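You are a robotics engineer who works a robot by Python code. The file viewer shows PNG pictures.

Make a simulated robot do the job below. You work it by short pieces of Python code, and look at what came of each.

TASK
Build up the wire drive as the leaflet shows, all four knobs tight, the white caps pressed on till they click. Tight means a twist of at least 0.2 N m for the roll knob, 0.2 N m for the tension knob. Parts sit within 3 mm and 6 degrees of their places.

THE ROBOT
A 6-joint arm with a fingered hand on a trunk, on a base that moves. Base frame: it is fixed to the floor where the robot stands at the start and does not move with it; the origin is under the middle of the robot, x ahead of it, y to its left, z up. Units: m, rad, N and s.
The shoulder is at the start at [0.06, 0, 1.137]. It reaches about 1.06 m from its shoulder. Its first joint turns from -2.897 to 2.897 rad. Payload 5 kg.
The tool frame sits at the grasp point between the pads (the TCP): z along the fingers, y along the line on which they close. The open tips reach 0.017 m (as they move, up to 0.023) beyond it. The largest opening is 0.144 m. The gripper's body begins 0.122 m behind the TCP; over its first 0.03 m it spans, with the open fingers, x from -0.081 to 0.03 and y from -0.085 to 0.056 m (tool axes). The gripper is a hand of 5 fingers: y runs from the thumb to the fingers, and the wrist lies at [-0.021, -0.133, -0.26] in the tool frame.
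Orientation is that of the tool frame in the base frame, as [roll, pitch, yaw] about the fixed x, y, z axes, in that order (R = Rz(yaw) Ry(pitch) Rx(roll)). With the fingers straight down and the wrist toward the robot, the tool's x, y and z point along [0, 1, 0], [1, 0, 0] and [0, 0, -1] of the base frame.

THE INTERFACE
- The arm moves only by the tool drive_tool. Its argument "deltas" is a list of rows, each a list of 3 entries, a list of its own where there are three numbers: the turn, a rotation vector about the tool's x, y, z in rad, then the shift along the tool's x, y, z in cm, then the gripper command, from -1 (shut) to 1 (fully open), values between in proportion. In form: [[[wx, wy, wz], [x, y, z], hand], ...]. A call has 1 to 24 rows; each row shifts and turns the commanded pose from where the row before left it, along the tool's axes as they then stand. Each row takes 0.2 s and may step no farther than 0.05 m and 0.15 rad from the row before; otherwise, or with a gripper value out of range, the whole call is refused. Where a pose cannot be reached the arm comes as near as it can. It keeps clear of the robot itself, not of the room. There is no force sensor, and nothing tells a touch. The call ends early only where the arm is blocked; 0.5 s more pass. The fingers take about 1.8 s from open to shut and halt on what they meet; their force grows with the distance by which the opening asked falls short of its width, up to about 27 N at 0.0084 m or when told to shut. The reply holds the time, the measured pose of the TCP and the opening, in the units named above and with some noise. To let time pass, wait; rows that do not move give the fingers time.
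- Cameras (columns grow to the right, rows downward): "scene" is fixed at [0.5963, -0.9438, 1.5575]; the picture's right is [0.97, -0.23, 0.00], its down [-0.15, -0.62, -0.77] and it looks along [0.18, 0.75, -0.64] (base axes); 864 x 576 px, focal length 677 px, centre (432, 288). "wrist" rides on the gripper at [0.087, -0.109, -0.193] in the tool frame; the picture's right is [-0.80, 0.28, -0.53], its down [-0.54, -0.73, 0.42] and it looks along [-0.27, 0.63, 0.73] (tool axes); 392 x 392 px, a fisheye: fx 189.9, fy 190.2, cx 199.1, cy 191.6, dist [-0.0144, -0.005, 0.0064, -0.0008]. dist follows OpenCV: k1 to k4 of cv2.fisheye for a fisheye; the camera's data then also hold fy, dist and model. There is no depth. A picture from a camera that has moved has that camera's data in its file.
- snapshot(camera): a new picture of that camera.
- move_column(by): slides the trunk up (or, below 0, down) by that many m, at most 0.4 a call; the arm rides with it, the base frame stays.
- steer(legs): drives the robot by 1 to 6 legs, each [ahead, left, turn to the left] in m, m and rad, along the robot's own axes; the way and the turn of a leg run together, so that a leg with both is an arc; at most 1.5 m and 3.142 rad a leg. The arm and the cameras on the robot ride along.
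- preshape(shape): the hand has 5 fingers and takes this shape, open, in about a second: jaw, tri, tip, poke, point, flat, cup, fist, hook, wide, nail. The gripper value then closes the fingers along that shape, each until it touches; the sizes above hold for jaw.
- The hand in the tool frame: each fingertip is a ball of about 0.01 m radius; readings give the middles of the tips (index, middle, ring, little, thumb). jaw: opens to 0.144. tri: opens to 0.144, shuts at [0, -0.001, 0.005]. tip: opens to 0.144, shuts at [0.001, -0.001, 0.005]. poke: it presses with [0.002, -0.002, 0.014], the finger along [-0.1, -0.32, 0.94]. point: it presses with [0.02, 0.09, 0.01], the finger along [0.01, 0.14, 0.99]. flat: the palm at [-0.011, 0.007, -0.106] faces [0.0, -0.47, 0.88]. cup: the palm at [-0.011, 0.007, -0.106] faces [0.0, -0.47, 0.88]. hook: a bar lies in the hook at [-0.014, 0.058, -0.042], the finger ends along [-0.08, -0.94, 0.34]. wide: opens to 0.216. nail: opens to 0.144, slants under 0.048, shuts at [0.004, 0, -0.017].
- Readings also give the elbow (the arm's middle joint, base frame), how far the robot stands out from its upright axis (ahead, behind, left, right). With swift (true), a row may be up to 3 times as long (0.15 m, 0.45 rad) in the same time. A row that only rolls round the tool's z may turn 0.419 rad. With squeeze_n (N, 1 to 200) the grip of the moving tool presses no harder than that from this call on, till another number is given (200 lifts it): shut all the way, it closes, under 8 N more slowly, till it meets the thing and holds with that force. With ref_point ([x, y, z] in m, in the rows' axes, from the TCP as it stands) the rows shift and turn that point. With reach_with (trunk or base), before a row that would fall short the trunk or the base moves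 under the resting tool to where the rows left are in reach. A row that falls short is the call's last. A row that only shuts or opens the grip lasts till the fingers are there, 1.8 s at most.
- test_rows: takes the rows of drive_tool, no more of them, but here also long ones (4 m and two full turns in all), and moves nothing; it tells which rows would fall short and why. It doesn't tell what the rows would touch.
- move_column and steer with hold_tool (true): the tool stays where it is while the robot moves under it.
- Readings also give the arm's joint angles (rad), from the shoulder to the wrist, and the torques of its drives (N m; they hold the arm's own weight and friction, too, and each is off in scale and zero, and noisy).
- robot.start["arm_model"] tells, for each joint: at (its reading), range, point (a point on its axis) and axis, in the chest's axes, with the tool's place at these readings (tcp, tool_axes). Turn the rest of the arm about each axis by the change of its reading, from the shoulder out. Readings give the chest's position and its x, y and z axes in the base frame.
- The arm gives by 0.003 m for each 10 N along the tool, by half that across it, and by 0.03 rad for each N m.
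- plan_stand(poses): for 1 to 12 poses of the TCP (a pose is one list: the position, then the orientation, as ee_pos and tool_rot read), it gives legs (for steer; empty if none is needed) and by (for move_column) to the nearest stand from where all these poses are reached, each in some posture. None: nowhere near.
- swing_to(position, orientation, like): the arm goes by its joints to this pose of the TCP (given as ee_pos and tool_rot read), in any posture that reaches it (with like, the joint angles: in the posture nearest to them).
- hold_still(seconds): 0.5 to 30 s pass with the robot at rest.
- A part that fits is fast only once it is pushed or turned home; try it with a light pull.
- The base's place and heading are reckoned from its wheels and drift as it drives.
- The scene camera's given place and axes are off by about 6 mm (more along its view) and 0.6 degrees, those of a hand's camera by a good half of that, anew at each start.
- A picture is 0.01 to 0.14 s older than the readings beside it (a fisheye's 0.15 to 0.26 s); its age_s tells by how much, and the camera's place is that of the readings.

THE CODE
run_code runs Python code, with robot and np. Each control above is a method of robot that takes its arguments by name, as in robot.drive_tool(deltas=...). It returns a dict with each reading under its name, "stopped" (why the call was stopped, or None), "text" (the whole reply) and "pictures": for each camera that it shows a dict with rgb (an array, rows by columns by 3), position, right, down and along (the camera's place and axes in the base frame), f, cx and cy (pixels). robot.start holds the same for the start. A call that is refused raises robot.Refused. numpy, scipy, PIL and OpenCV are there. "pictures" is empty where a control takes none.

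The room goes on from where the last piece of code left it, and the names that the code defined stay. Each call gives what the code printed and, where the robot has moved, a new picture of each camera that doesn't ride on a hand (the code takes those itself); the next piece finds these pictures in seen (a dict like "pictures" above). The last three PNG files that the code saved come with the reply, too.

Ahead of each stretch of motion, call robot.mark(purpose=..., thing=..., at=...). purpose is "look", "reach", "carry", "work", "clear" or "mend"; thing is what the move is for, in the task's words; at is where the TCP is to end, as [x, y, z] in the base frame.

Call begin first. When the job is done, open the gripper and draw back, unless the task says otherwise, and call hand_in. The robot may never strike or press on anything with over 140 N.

Request:
begin()

```text
The code runs in /workdir/runs/start0.
time_s: 0.0
ee_pos: [0.4362, -0.4703, 1.1482]
tool_rot: [-3.141, 0.0, 1.571]
width: 0.1437
shape: jaw
fingertips: [[0.0091, 0.0805, 0.0056], [-0.0166, 0.0822, 0.0051], [-0.0387, 0.0829, 0.0004], [-0.0608, 0.0802, -0.0262], [-0.0001, -0.0827, 0.0035]]
joint angles: [1.112, 0.288, 0.0, 1.511, 0.276, 1.314, -1.705]
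joint torques: [-2.09, -26.83, -0.26, -14.09, 2.02, 0.51, 0.25]
elbow: [0.1228, -0.1256, 1.4633]
trunk travel left (down, up): [-0.546, 0.044]
robot x, y, heading: [-0.0007, 0.0004, -0.004]
stands out: [0.544, 0.319, 0.319, 0.558]
chest position: [-0.0001, -0.0014, 1.1362]
chest axes: [[1.0, 0.0, -0.0004], [0.0, 1.0, 0.0009], [0.0004, -0.0009, 1.0]]
at 0 s; pictures: scene
```

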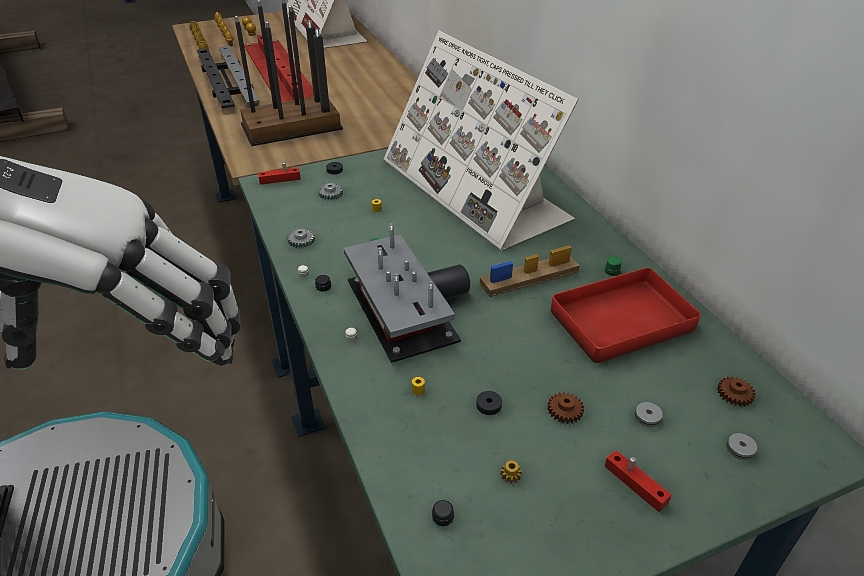

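```python
import numpy as np, cv2
from PIL import Image
print(robot.start.keys())
for k,v in robot.start.items():
    if k not in ('pictures',): print(k, v)
p=robot.start['pictures']['scene']
print({k:v for k,v in p.items() if k!='rgb'})
im=Image.fromarray(p['rgb'])
im.crop((370,20,600,260)).resize((1380,1440),Image.LANCZOS).save('leaf.png')
im.crop((240,140,620,400)).resize((1520,1040),Image.LANCZOS).save('base.png')
r=robot.snapshot(camera='wrist')
w=r['pictures']['wrist']
print({k:v for k,v in w.items() if k!='rgb'})
Image.fromarray(w['rgb']).resize((1176,1176),Image.LANCZOS).save('w.png')
```

```text
dict_keys(['stopped', 'text', 'time_s', 'ee_pos', 'tool_rot', 'width', 'shape', 'fingertips', 'joint angles', 'joint torques', 'elbow', 'trunk travel left (down, up)', 'robot x, y, heading', 'stands out', 'chest position', 'chest axes', 'pictures', 'arm_model'])
stopped None
text time_s: 0.0
ee_pos: [0.4362, -0.4703, 1.1482]
tool_rot: [-3.141, 0.0, 1.571]
width: 0.1437
shape: jaw
fingertips: [[0.0091, 0.0805, 0.0056], [-0.0166, 0.0822, 0.0051], [-0.0387, 0.0829, 0.0004], [-0.0608, 0.0802, -0.0262], [-0.0001, -0.0827, 0.0035]]
joint angles: [1.112, 0.288, 0.0, 1.511, 0.276, 1.314, -1.705]
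joint torques: [-2.09, -26.83, -0.26, -14.09, 2.02, 0.51, 0.25]
elbow: [0.1228, -0.1256, 1.4633]
trunk travel left (down, up): [-0.546, 0.044]
robot x, y, heading: [-0.0007, 0.0004, -0.004]
stands out: [0.544, 0.319, 0.319, 0.558]
chest position: [-0.0001, -0.0014, 1.1362]
chest axes: [[1.0, 0.0, -0.0004], [0.0, 1.0, 0.0009], [0.0004, -0.0009, 1.0]]
time_s 0.0
ee_pos [0.4362, -0.4703, 1.1482]
tool_rot [-3.141, 0.0, 1.571]
width 0.1437
shape jaw
fingertips [[0.0091, 0.0805, 0.0056], [-0.0166, 0.0822, 0.0051], [-0.0387, 0.0829, 0.0004], [-0.0608, 0.0802, -0.0262], [-0.0001, -0.0827, 0.0035]]
joint angles [1.112, 0.288, 0.0, 1.511, 0.276, 1.314, -1.705]
joint torques [-2.09, -26.83, -0.26, -14.09, 2.02, 0.51, 0.25]
elbow [0.1228, -0.1256, 1.4633]
trunk travel left (down, up) [-0.546, 0.044]
robot x, y, heading [-0.0007, 0.0004, -0.004]
stands out [0.544, 0.319, 0.319, 0.558]
chest position [-0.0001, -0.0014, 1.1362]
chest axes [[1.0, 0.0, -0.0004], [0.0, 1.0, 0.0009], [0.0004, -0.0009, 1.0]]
arm_model {'at': [1.11195, 0.28746, 0.0, 1.51198, 0.27663, 1.31388, -1.70484], 'range': [[-2.86234, 2.86234], [-1.46608, 2.05949], [0.0, 0.0], [0.03491, 2.56563], [-2.86234, 2.86234], [-2.86234, 2.86234], [-3.00197, 3.00197]], 'point': [[0.0596, 0.0009, -0.1714], [0.0595, 0.0011, 0.0003], [0.0728, -0.0258, 0.1021], [0.1204, -0.1222, 0.3285], [0.181, -0.2448, 0.337], [0.3014, -0.4884, 0.2741], [0.3435, -0.4885, 0.2182]], 'axis': [[0.0004, -0.0009, -1.0], [0.8965, 0.443, 0.0], [0.0, 0.0, 0.0], [0.8965, 0.443, 0.0], [0.4315, -0.8734, -0.2256], [0.9863, -0.1157, 0.1175], [0.6021, -0.0009, -0.7984]], 'slides': [False, False, False, False, False, False, False], 'tcp': [0.4348, -0.4674, 0.0139], 'tool_axes': [[0.0, 1.0, -0.0011], [1.0, 0.0, 0.0004], [0.0004, -0.0011, -1.0]]}
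{'position': array([ 0.5963, -0.9438,  1.5575]), 'right': array([ 0.9732, -0.23  ,  0.    ]), 'down': array([-0.1466, -0.6206, -0.7703]), 'along': array([ 0.1771,  0.7496, -0.6377]), 'f': 676.6, 'cx': 432.0, 'cy': 288.0, 'age_s': 0.056}
{'position': array([ 0.3246, -0.3818,  1.3412]), 'right': array([ 0.2852, -0.7969,  0.5325]), 'down': array([-0.7251, -0.5427, -0.4239]), 'along': array([ 0.6269, -0.2652, -0.7326]), 'f': 189.9, 'cx': 199.1, 'cy': 191.6, 'fy': 190.2, 'dist': array([-0.0144, -0.005 ,  0.0064, -0.0008]), 'model': 'fisheye', 'age_s': 0.215}
at 0 s; pictures: leaf.png, base.png, w.png
```

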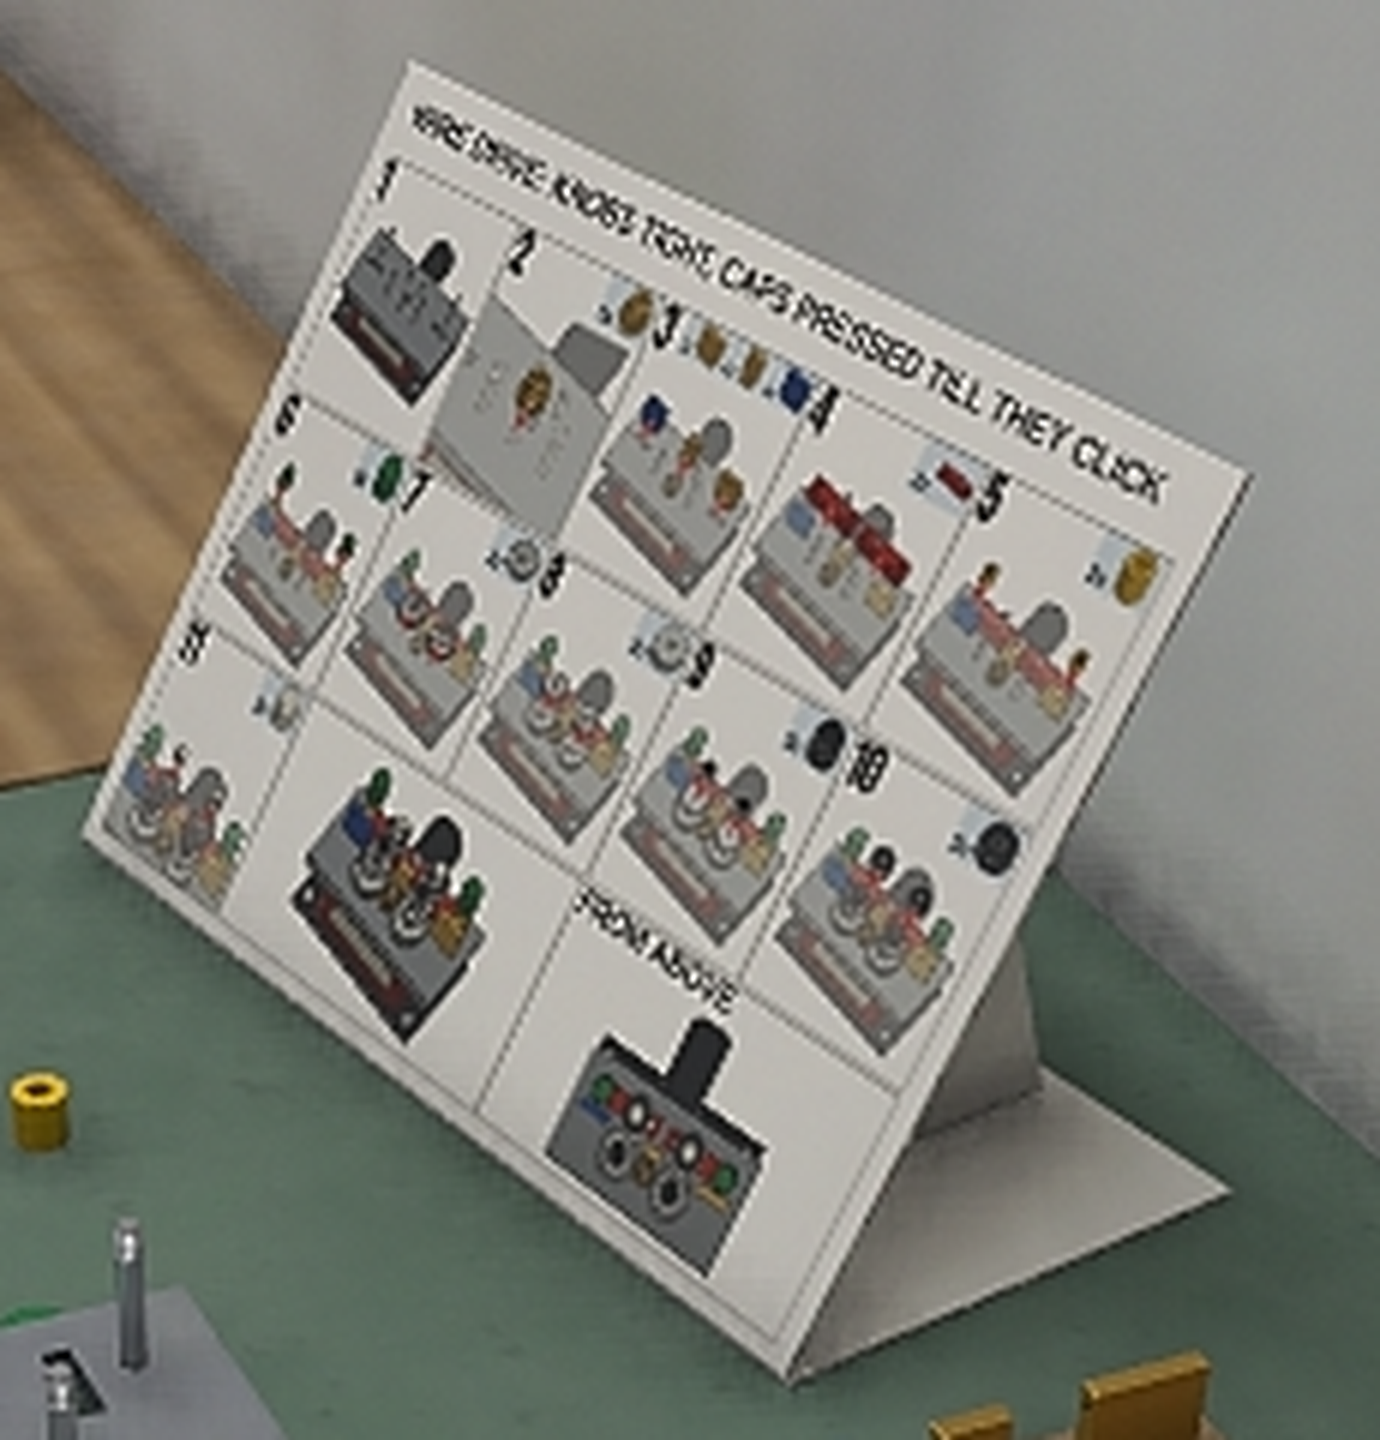

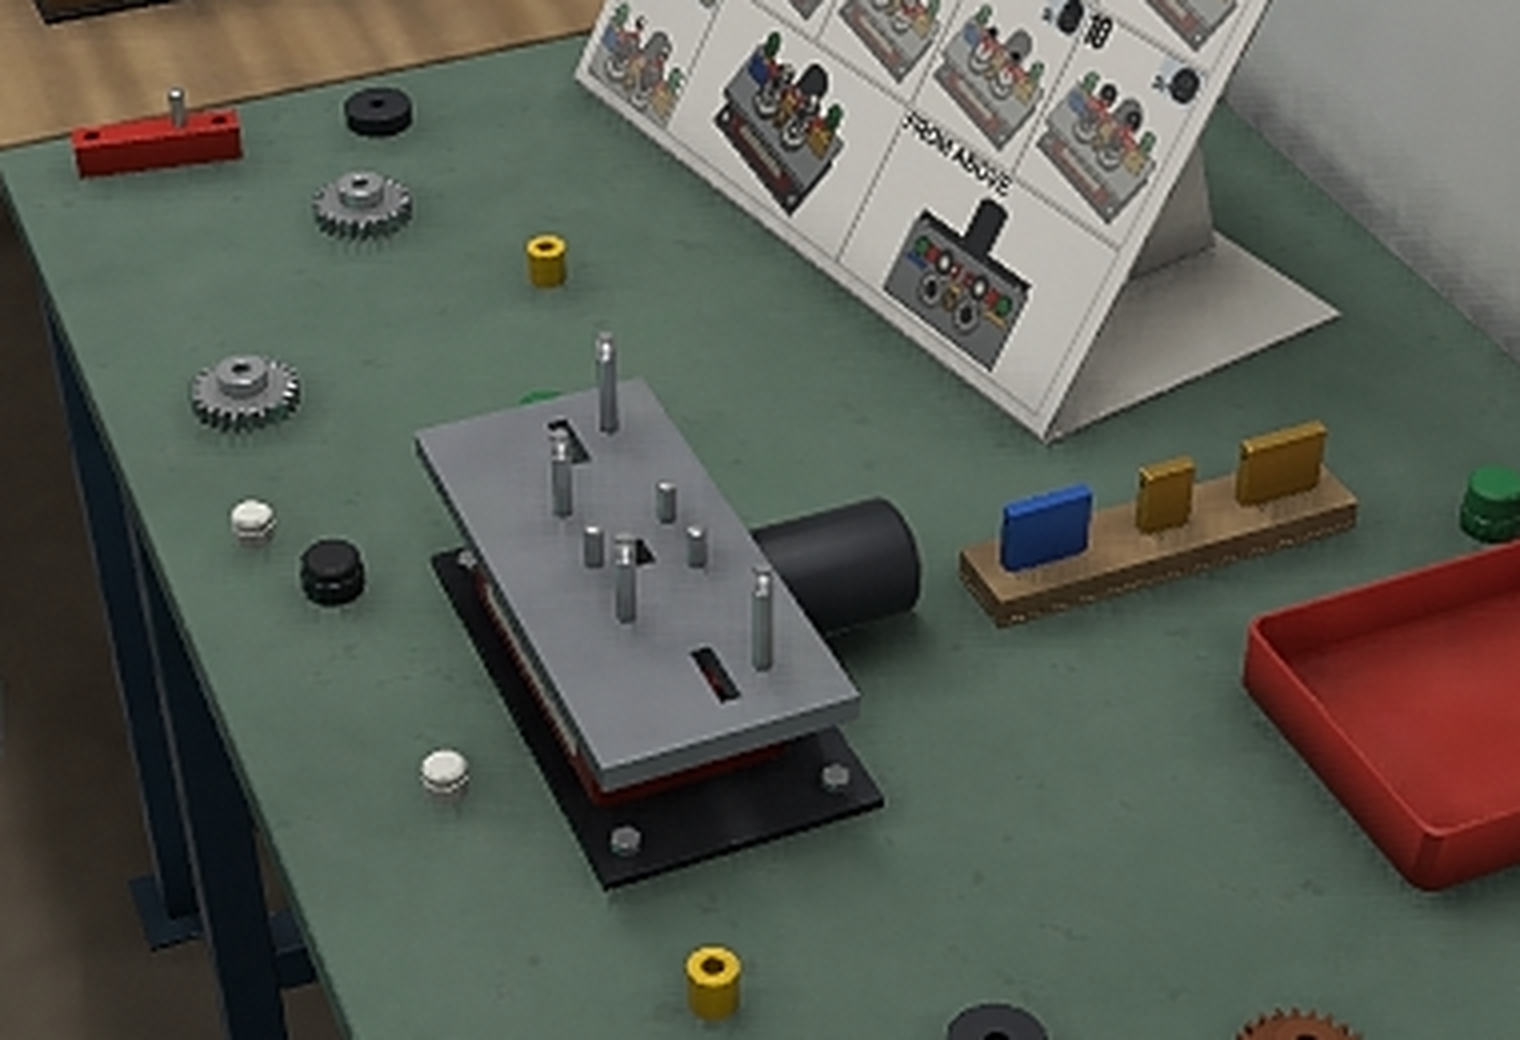

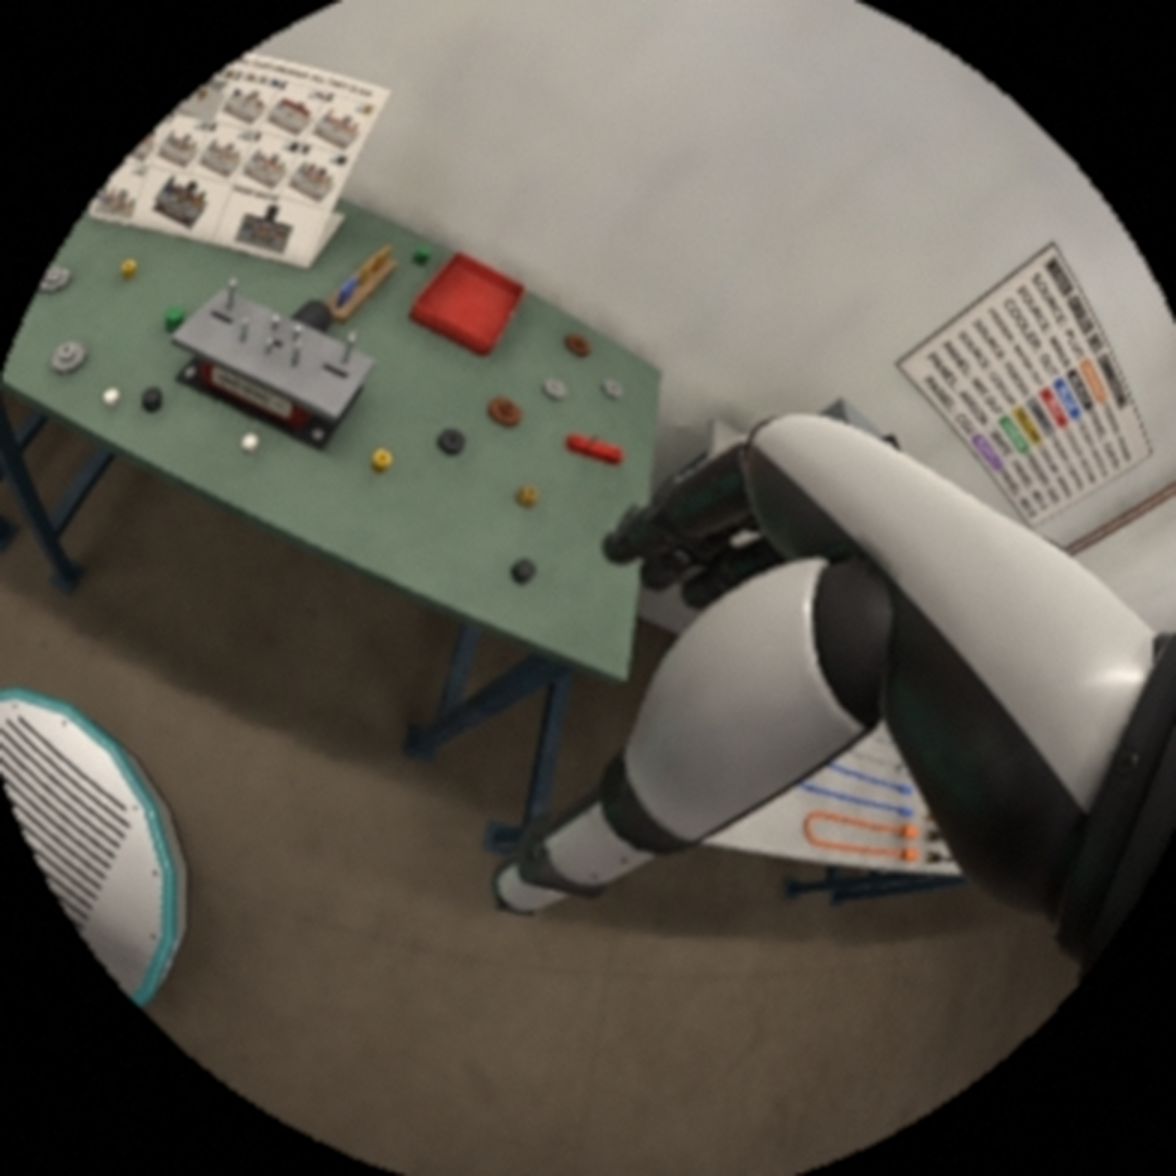

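```python
import time, datetime
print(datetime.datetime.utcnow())
def avg(cam,n=8):
    ims=[];
    for i in range(n):
        r=robot.snapshot(camera=cam); p=r['pictures'][cam]; ims.append(p['rgb'].astype(np.float32))
    p=dict(p); p['rgb']=np.mean(ims,0); p['ims']=ims
    return p,r
t=time.time()
S0,r=avg('scene',16)
print(time.time()-t, r['time_s'])
print(np.std(S0['ims'],0).mean())
src=np.float32([[438.3,30.3],[578.5,98.5],[501.5,250.5],[384,158.5]])-0.5
W,H=1600,1200
M=cv2.getPerspectiveTransform(src,np.float32([[0,0],[W,0],[W,H],[0,H]]))
o=cv2.warpPerspective(S0['rgb'],M,(W,H),flags=cv2.INTER_LANCZOS4)
Image.fromarray(np.clip(o,0,255).astype(np.uint8)).save('leaf.png')
def crop(p,box,s,name=None):
    a=p['rgb'] if isinstance(p,dict) else p
    x0,y0,x1,y1=box
    o=cv2.resize(a[y0:y1,x0:x1].astype(np.float32),None,fx=s,fy=s,interpolation=cv2.INTER_CUBIC)
    o=np.clip(o,0,255).astype(np.uint8)
    if name: Image.fromarray(o).save(name)
    return o
crop(S0,(400,230,780,540),4,'right.png');
```

```text
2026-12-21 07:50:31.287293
Traceback (most recent call last):
  File "code2", line 12, in <module>
    print(time.time()-t, r['time_s'])
                         ~^^^^^^^^^^
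KeyError: 'time_s'
at 0 s; pictures: none, as the robot has not moved
```

```python
print(r.keys(), r['text'])
print(np.std(S0['ims'],0).mean())
src=np.float32([[438.3,30.3],[578.5,98.5],[501.5,250.5],[384,158.5]])-0.5
W,H=1600,1200
M=cv2.getPerspectiveTransform(src,np.float32([[0,0],[W,0],[W,H],[0,H]]))
o=cv2.warpPerspective(S0['rgb'],M,(W,H),flags=cv2.INTER_LANCZOS4)
Image.fromarray(np.clip(o,0,255).astype(np.uint8)).save('leaf.png')
def crop(p,box,s,name=None):
    a=p['rgb'] if isinstance(p,dict) else p
    x0,y0,x1,y1=box
    o=cv2.resize(a[y0:y1,x0:x1].astype(np.float32),None,fx=s,fy=s,interpolation=cv2.INTER_CUBIC)
    o=np.clip(o,0,255).astype(np.uint8)
    if name: Image.fromarray(o).save(name)
    return o
crop(S0,(400,230,780,540),4,'right.png');
```

```text
dict_keys(['stopped', 'text', 'taken', 'pictures']) taken
0.7286553
at 0 s; pictures: leaf.png, right.png
```

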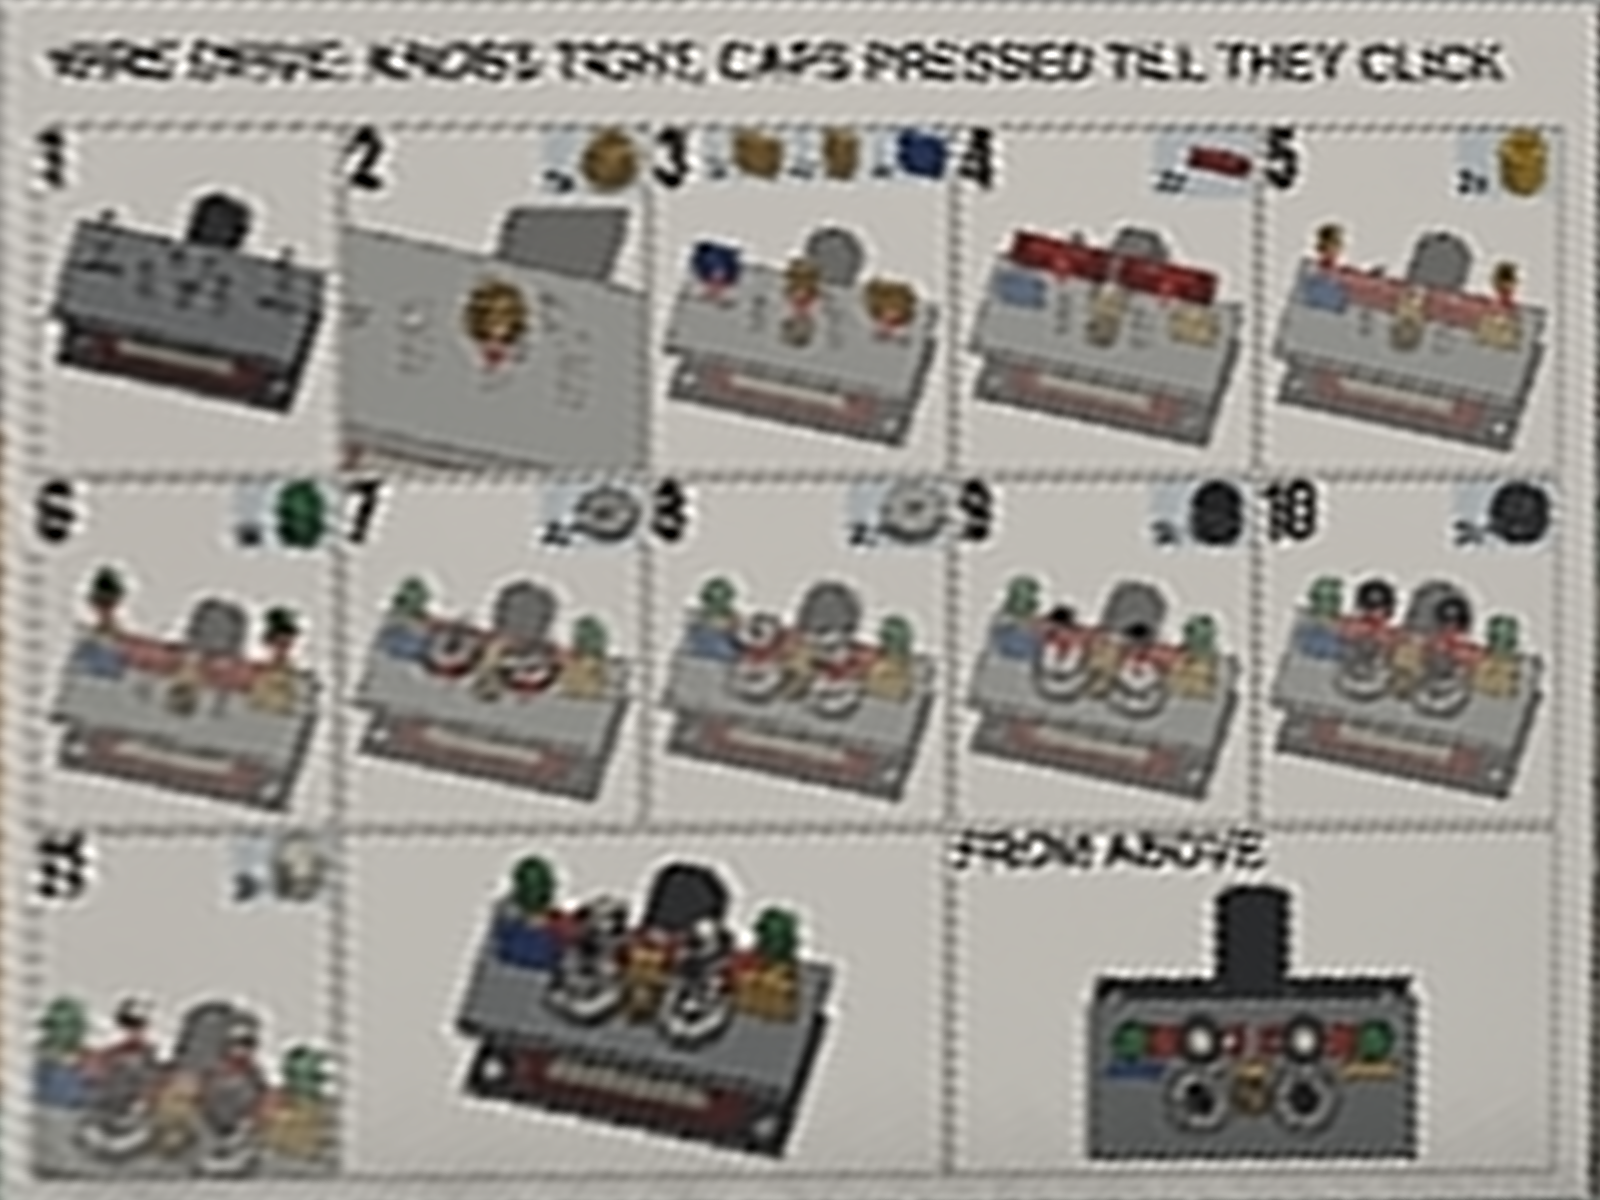

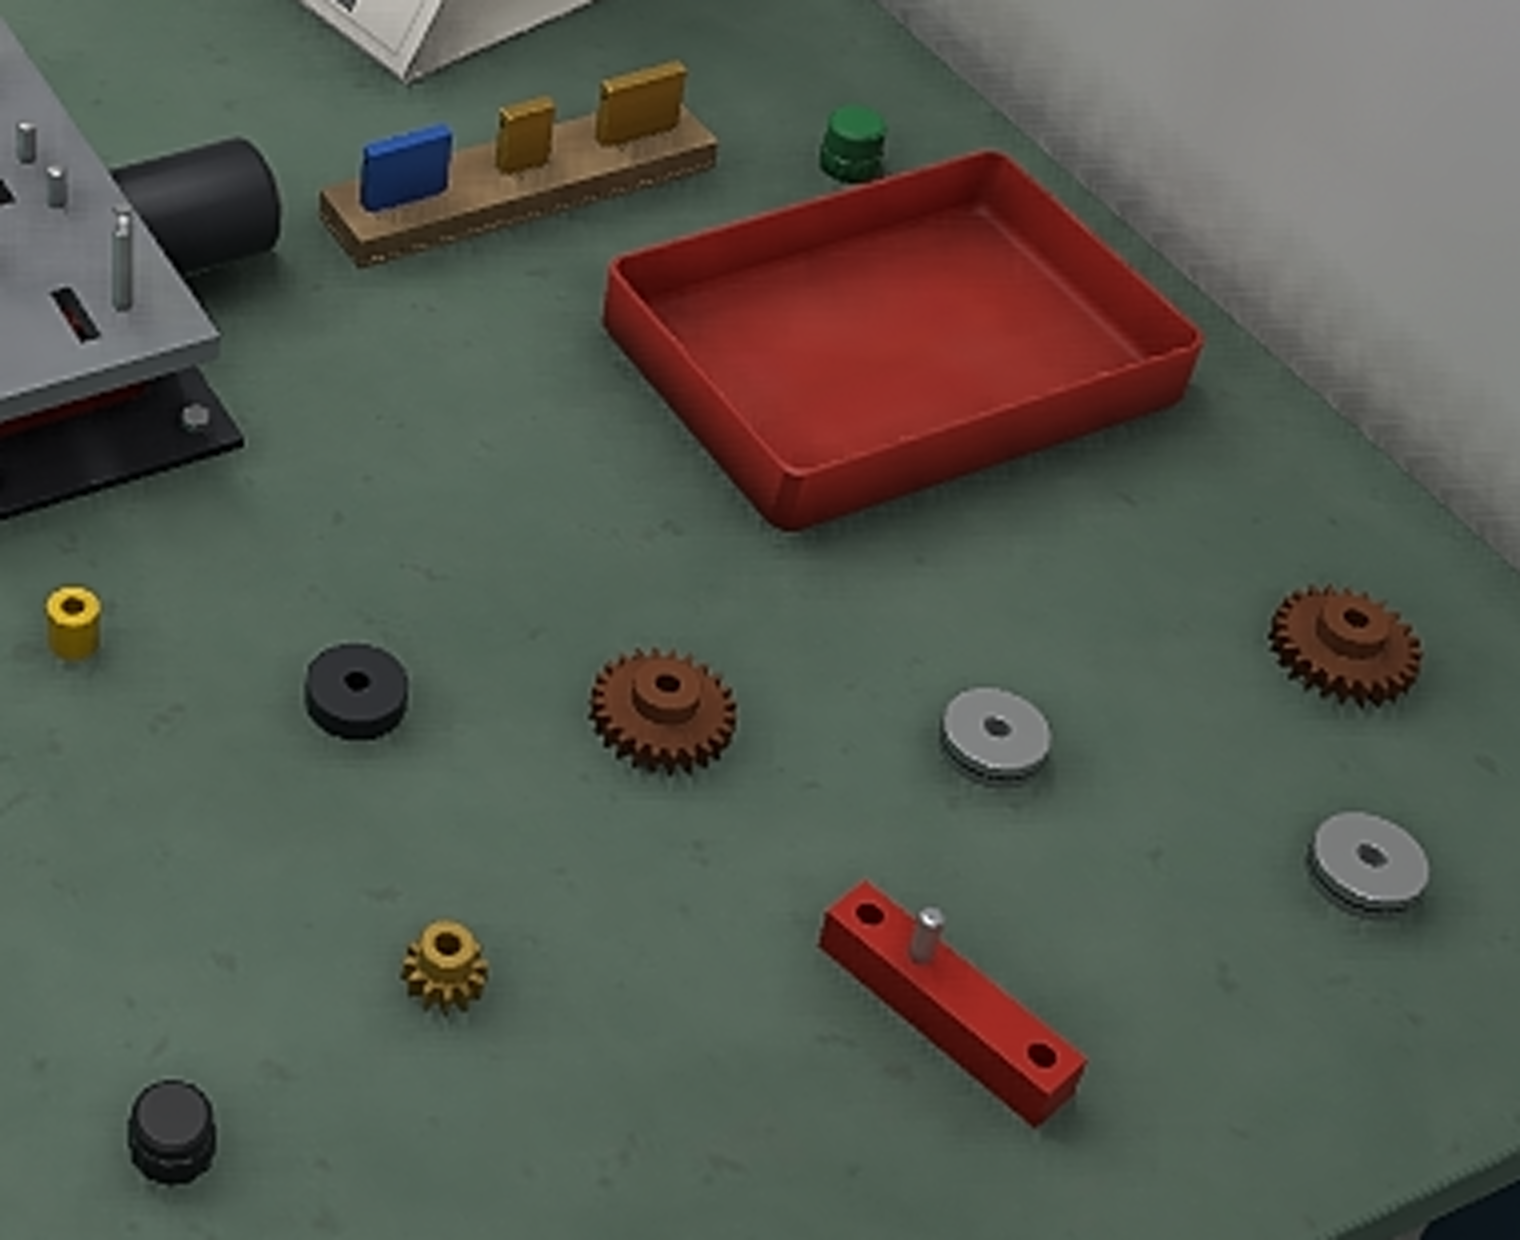

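```python
lib = r'''
import numpy as np, cv2, time, pickle
from PIL import Image, ImageDraw
from scipy.spatial.transform import Rotation as Rot
from scipy.optimize import least_squares
np.set_printoptions(precision=4,suppress=True,linewidth=160)
def camR(p): return np.stack([p['right'],p['down'],p['along']],1)
def orth(R):
    u,s,vt=np.linalg.svd(R); return u@vt
def proj(p,X):
    X=np.asarray(X,float); c=(X-p['position'])@camR(p)
    if p.get('model')=='fisheye':
        r=np.hypot(c[...,0],c[...,1]); th=np.arctan2(r,c[...,2]); k=p['dist']
        td=th*(1+k[0]*th**2+k[1]*th**4+k[2]*th**6+k[3]*th**8)
        s=td/np.maximum(r,1e-12)
        return np.stack([p['f']*c[...,0]*s+p['cx'],p['fy']*c[...,1]*s+p['cy']],-1)
    return np.stack([p['f']*c[...,0]/c[...,2]+p['cx'],p['f']*c[...,1]/c[...,2]+p['cy']],-1)
def ray(p,uv):
    uv=np.asarray(uv,float)
    if p.get('model')=='fisheye':
        x=(uv[...,0]-p['cx'])/p['f']; y=(uv[...,1]-p['cy'])/p['fy']; td=np.hypot(x,y); th=td.copy(); k=p['dist']
        for i in range(12): th=td/(1+k[0]*th**2+k[1]*th**4+k[2]*th**6+k[3]*th**8)
        s=np.sin(th)/np.maximum(td,1e-12); c=np.stack([x*s,y*s,np.cos(th)],-1)
    else:
        c=np.stack([(uv[...,0]-p['cx'])/p['f'],(uv[...,1]-p['cy'])/p['f'],np.ones(uv.shape[:-1])],-1)
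        c=c/np.linalg.norm(c,axis=-1,keepdims=True)
    return c@camR(p).T
def onz(p,uv,z):
    d=ray(p,uv); t=(z-p['position'][2])/d[...,2]
    return p['position']+d*np.asarray(t)[...,None]
def tri(obs):
    A=np.zeros((3,3));b=np.zeros(3)
    for p,uv in obs:
        d=ray(p,uv); d=d/np.linalg.norm(d); M=np.eye(3)-np.outer(d,d); A+=M; b+=M@p['position']
    X=np.linalg.solve(A,b)
    return X,[np.round(proj(p,X)-np.asarray(uv),2) for p,uv in obs]
def u8(a): return np.clip(a,0,255).astype(np.uint8)
def save(a,name): Image.fromarray(u8(a)).save(name)
'''
open('lib1.py','w').write(lib); exec(lib)
W0,_=avg('wrist',8)
pts={'pinion':((511.5,466),(527/3,495/3)),'bknobR':((443,509),(523/3,570/3)),'yelR':((418.3,382),(381/3,458/3)),'brollR':((489.3,400.5),(452/3,440/3)),
'rollA':((649.3,412),(555/3,388/3)),'rollB':((743,444),(613/3,388/3)),'capR':((351,331.5),(249/3,441/3)),'capL':((303,269),(111/3,396/3)),'bknobL':((323,280),(152/3,397/3)),
'gearA':((300.3,232.5),(68/3,355/3)),'yelL':((376.5,202),(128/3,266/3)),'gknobR':((614,261),(421/3,255/3)),
'studR':((430.5,283),(352/3,338/3)),'studL':((391.3,224),(232/3,283/3)),'plateFR':((391,333),(339/3,412/3)),'plateBR':((454.5,314),(375/3,361/3)),'plateFL':((344,248.5),(174/3,337/3))}
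for k,(a,b) in pts.items(): print(k,*tri([(S0,a),(W0,b)]))
crop(W0,(0,70,230,230),6,'w.png');
```

```text
pinion [ 0.8217 -0.446   0.8106] [array([ 0.3 , -0.52]), array([-0.  ,  0.21])]
bknobR [ 0.7193 -0.4862  0.8099] [array([ 0.6 , -0.86]), array([-0.  ,  0.36])]
yelR [ 0.7349 -0.2739  0.8135] [array([ 0.74, -1.39]), array([-0.02,  0.67])]
brollR [ 0.8285 -0.3269  0.8068] [array([ 0.66, -1.35]), array([-0.02,  0.57])]
rollA [ 1.0452 -0.399   0.8061] [array([ 0.68, -1.68]), array([-0.04,  0.55])]
rollB [ 1.1436 -0.4795  0.806 ] [array([ 0.75, -1.9 ]), array([-0.05,  0.54])]
capR [ 0.6535 -0.1377  0.8085] [array([ 0.62, -1.22]), array([-0.01,  0.67])]
capL [0.592  0.0461 0.8074] [array([ 0.35, -0.9 ]), array([0.01, 0.52])]
bknobL [0.623  0.0003 0.8111] [array([ 0.18, -0.48]), array([0.01, 0.28])]
gearA [0.5954 0.1477 0.8144] [array([-0.25,  0.6 ]), array([ 0.01, -0.32])]
yelL [0.7571 0.228  0.8135] [array([ 0.16, -1.02]), array([0.02, 0.49])]
gknobR [ 1.1414 -0.0704  0.813 ] [array([-0.07,  0.24]), array([ 0.02, -0.07])]
studR [ 0.7763 -0.1714  0.9103] [array([-0.12,  0.27]), array([ 0.02, -0.12])]
studL [ 0.7472 -0.004   0.9101] [array([-0.28,  0.93]), array([ 0.04, -0.45])]
plateFR [ 0.7076 -0.2168  0.8695] [array([ 1.31, -2.88]), array([-0.04,  1.47])]
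plateBR [ 0.8091 -0.1967  0.8656] [array([ 0.44, -1.19]), array([-0.02,  0.55])]
plateFL [0.6659 0.0066 0.8691] [array([ 0.31, -1.04]), array([0.  , 0.57])]
at 0 s; pictures: w.png
```

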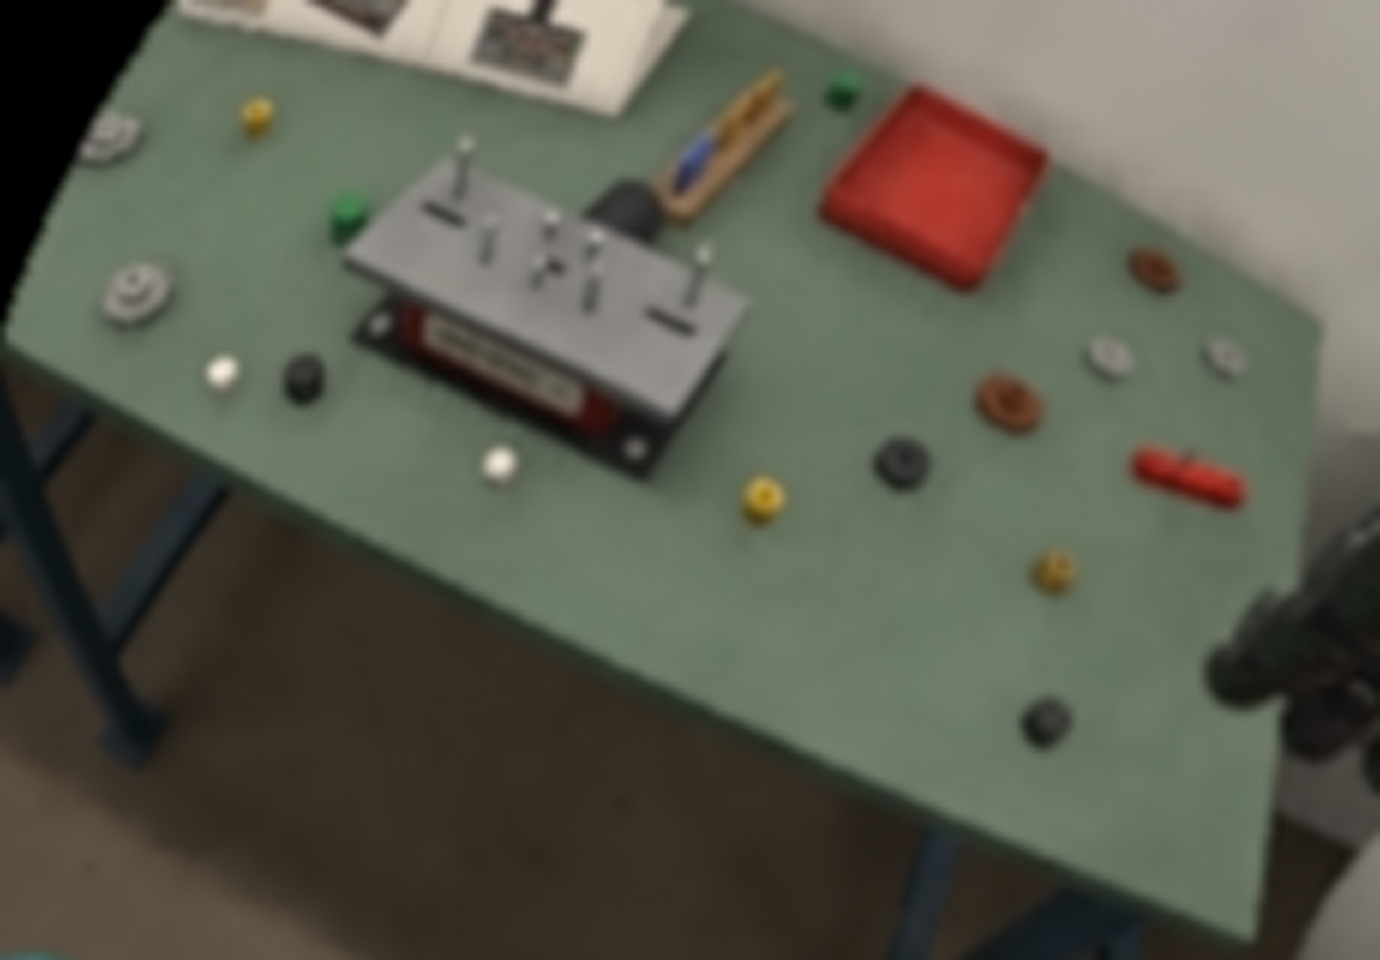

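```python
def topview(p,z,x0,x1,y0,y1,res):
    # image: up = +x, right = -y
    xs=np.arange(x1,x0,-res); ys=np.arange(y1,y0,-res)
    X,Y=np.meshgrid(xs,ys,indexing='ij')
    uv=proj(p,np.stack([X,Y,np.full_like(X,z)],-1)).astype(np.float32)
    return cv2.remap(p['rgb'].astype(np.float32),uv[...,0],uv[...,1],cv2.INTER_CUBIC)
o=u8(topview(S0,0.797,0.2,1.35,-0.7,0.55,0.001)).copy()
for x in np.arange(0.2,1.35,0.1):
    v=int(round((1.35-x)*1000)); cv2.line(o,(0,v),(1250,v),(255,255,0),1); cv2.putText(o,'%.1f'%x,(0,v-2),0,0.5,(255,255,0),1)
for y in np.arange(-0.7,0.55,0.1):
    u=int(round((0.55-y)*1000)); cv2.line(o,(u,0),(u,1150),(255,255,0),1); cv2.putText(o,'%.1f'%y,(u+2,12),0,0.5,(255,255,0),1)
save(o,'top.png')
for k,uv in {'leverL_a':(263,174),'leverL_b':(294.5,170),'brollL':(334.5,165.5),'gearB':(330,186),'leverR_a':(617.5,458.5),'leverR_b':(660.5,494)}.items(): print(k,onz(S0,uv,0.813))
for k,uv in {'blue':(501,263.5),'small':(531,256),'wide':(560,248)}.items(): print(k,onz(S0,uv,0.84))
P=[[0.82,-0.446,0.81],[1.144,-0.48,0.80],[1.14,-0.07,0.81],[0.58,0.36,0.81],[0.68,0.37,0.81],[0.6,0.05,0.8],[0.72,-0.49,0.8],[0.75,-0.09,0.9]]
for yaw in (np.pi/2,):
    print(robot.plan_stand(poses=[p+[np.pi,0,yaw] for p in P])['text'])
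```

```text
leverL_a [0.5358 0.3924 0.813 ]
leverL_b [0.6035 0.3941 0.813 ]
brollL [0.691  0.3937 0.813 ]
gearB [0.6712 0.3092 0.813 ]
leverR_a [ 0.9606 -0.4693  0.813 ]
leverR_b [ 0.9899 -0.5316  0.813 ]
blue [ 0.9277 -0.063   0.84  ]
small [ 0.9858 -0.0544  0.84  ]
wide [ 1.0445 -0.0438  0.84  ]
legs: [[0.525, -0.225, 0.0], [0.0, 0.0, 0.262]]
by: -0.3
at 0 s; pictures: scene, top.png
```

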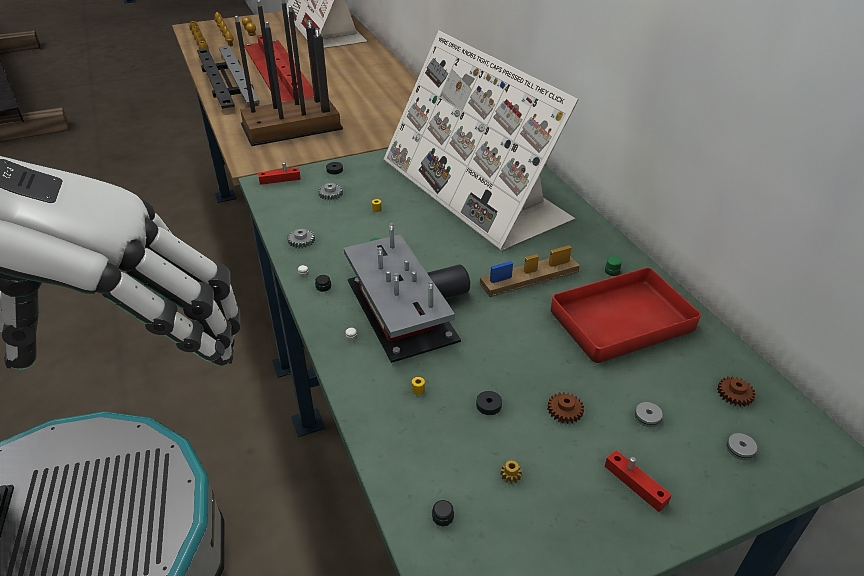

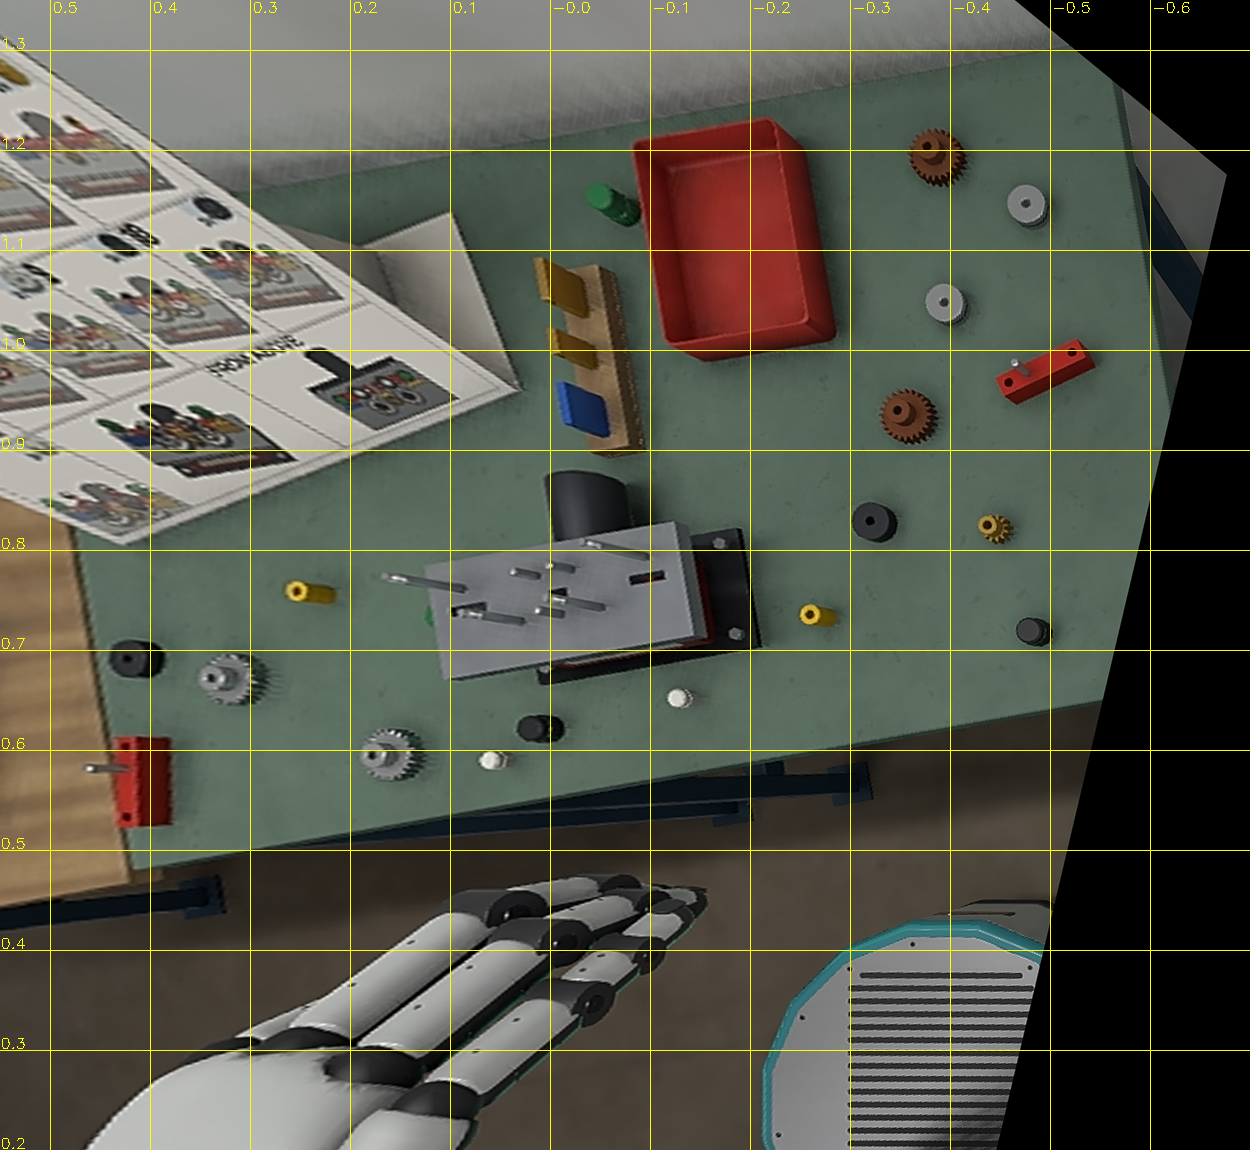

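```python
lib2=r'''
AM=robot.start['arm_model']
_q0=np.array(AM['at']); _P=np.array(AM['point']); _A=np.array(AM['axis']); _rg=np.array(AM['range'])
_T0=np.eye(4); _T0[:3,:3]=orth(np.array(AM['tool_axes']).T); _T0[:3,3]=AM['tcp']
JI=[0,1,3,4,5,6]
def _rod(a,t):
    K=np.array([[0,-a[2],a[1]],[a[2],0,-a[0]],[-a[1],a[0],0]]); return np.eye(3)+np.sin(t)*K+(1-np.cos(t))*K@K
_An=_A/np.maximum(np.linalg.norm(_A,axis=1,keepdims=True),1e-9)
def fk(q,full=False):
    T=np.eye(4); pts=[];axs=[]
    for j in JI:
        pts.append(T[:3,:3]@_P[j]+T[:3,3]); axs.append(T[:3,:3]@_An[j])
        R=_rod(_An[j],q[j]-_q0[j]); M=np.eye(4); M[:3,:3]=R; M[:3,3]=_P[j]-R@_P[j]; T=T@M
    T=T@_T0
    return (T,np.array(pts),np.array(axs)) if full else T
def jac(q):
    T,pts,axs=fk(q,True)
    return T,np.concatenate([np.cross(axs,T[:3,3]-pts).T,axs.T],0)
def ik(T,q,it=60):
    q=np.array(q,float)
    for i in range(it):
        C,J=jac(q); e=np.r_[T[:3,3]-C[:3,3],Rot.from_matrix(T[:3,:3]@C[:3,:3].T).as_rotvec()]
        if np.linalg.norm(e[:3])<1e-4 and np.linalg.norm(e[3:])<1e-3: return q,True
        Wt=np.array([1,1,1,.3,.3,.3]); Jw=J*Wt[:,None]
        dq=np.linalg.solve(Jw.T@Jw+1e-4*np.eye(6),Jw.T@(e*Wt)); m=np.abs(dq).max()
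        if m>0.3: dq*=0.3/m
        q[JI]+=dq; q=np.clip(q,_rg[:,0],_rg[:,1])
    return q,False
def Rz(a): return Rot.from_euler('z',a).as_matrix()
def Ry(a): return Rot.from_euler('y',a).as_matrix()
def Rx(a): return Rot.from_euler('x',a).as_matrix()
RD=np.array([[0,1,0],[1,0,0],[0,0,-1.]]).T
def Rtool(h,tx=0,ty=0): return Rz(h)@RD@Ry(ty)@Rx(tx)   # h: heading of tool y (thumb->finger)
def mkT(p,R):
    T=np.eye(4); T[:3,:3]=R; T[:3,3]=p; return T
def chestT(x,y,h,z): return mkT([x,y,z],Rz(h))
'''
open('lib2.py','w').write(lib2); exec(lib2)
print(fk(_q0))
# max radial reach vs heading of tool y relative to radial direction, vs height rel chest
for dz in (-0.4,-0.3,-0.2,-0.1,0.0):
    out=[]
    for h in np.radians([-150,-120,-90,-60,-30,0,30,60,90,120,150,180]):
        q=np.array([0,0.288,0,1.511,0.276,1.314,-1.705]); 
        # homotopy
        ok=True
        for s in np.linspace(0,1,15):
            q,ok=ik(mkT([0.66,0,dz*s],Rtool(0.9+(h-0.9)*s)),q)
        if not ok: out.append('  x  '); continue
        q1=q.copy(); r=0.66
        while True:
            q2,ok=ik(mkT([r+0.01,0,dz],Rtool(h)),q1)
            if not ok: break
            q1=q2; r+=0.01
        q1=q.copy(); r0=0.66
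        while r0>0.2:
            q2,ok=ik(mkT([r0-0.01,0,dz],Rtool(h)),q1)
            if not ok: break
            q1=q2; r0-=0.01
        out.append('%.2f-%.2f'%(r0,r))
    print(dz,out)
crop(S0,(0,380,440,576),3,'a.png'); crop(W0,(0,100,250,330),5,'w.png');
```

```text
[[ 0.      1.      0.0004  0.4348]
 [ 1.      0.     -0.0011 -0.4674]
 [-0.0011  0.0004 -1.      0.0139]
 [ 0.      0.      0.      1.    ]]
-0.4 ['0.21-0.70', '0.25-0.75', '0.31-0.82', '0.39-0.89', '0.45-0.93', '  x  ', '0.53-0.91', '0.46-0.85', '0.43-0.78', '0.56-0.72', '  x  ', '  x  ']
-0.3 ['0.24-0.71', '0.28-0.76', '0.35-0.83', '0.43-0.90', '0.48-0.95', '0.63-0.95', '0.45-0.92', '0.38-0.86', '0.30-0.79', '0.52-0.72', '  x  ', '  x  ']
-0.2 ['0.24-0.71', '0.28-0.76', '0.34-0.83', '0.42-0.90', '0.48-0.94', '0.49-0.95', '0.45-0.92', '0.37-0.86', '0.30-0.79', '0.50-0.70', '  x  ', '  x  ']
-0.1 ['0.20-0.67', '0.23-0.75', '0.30-0.82', '0.38-0.88', '0.44-0.93', '0.45-0.94', '0.40-0.91', '0.33-0.84', '0.25-0.77', '  x  ', '  x  ', '  x  ']
0.0 ['  x  ', '0.20-0.71', '0.20-0.79', '0.25-0.85', '0.33-0.90', '0.34-0.91', '0.28-0.88', '0.20-0.81', '0.22-0.74', '  x  ', '  x  ', '  x  ']
at 0 s; pictures: a.png, w.png
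```

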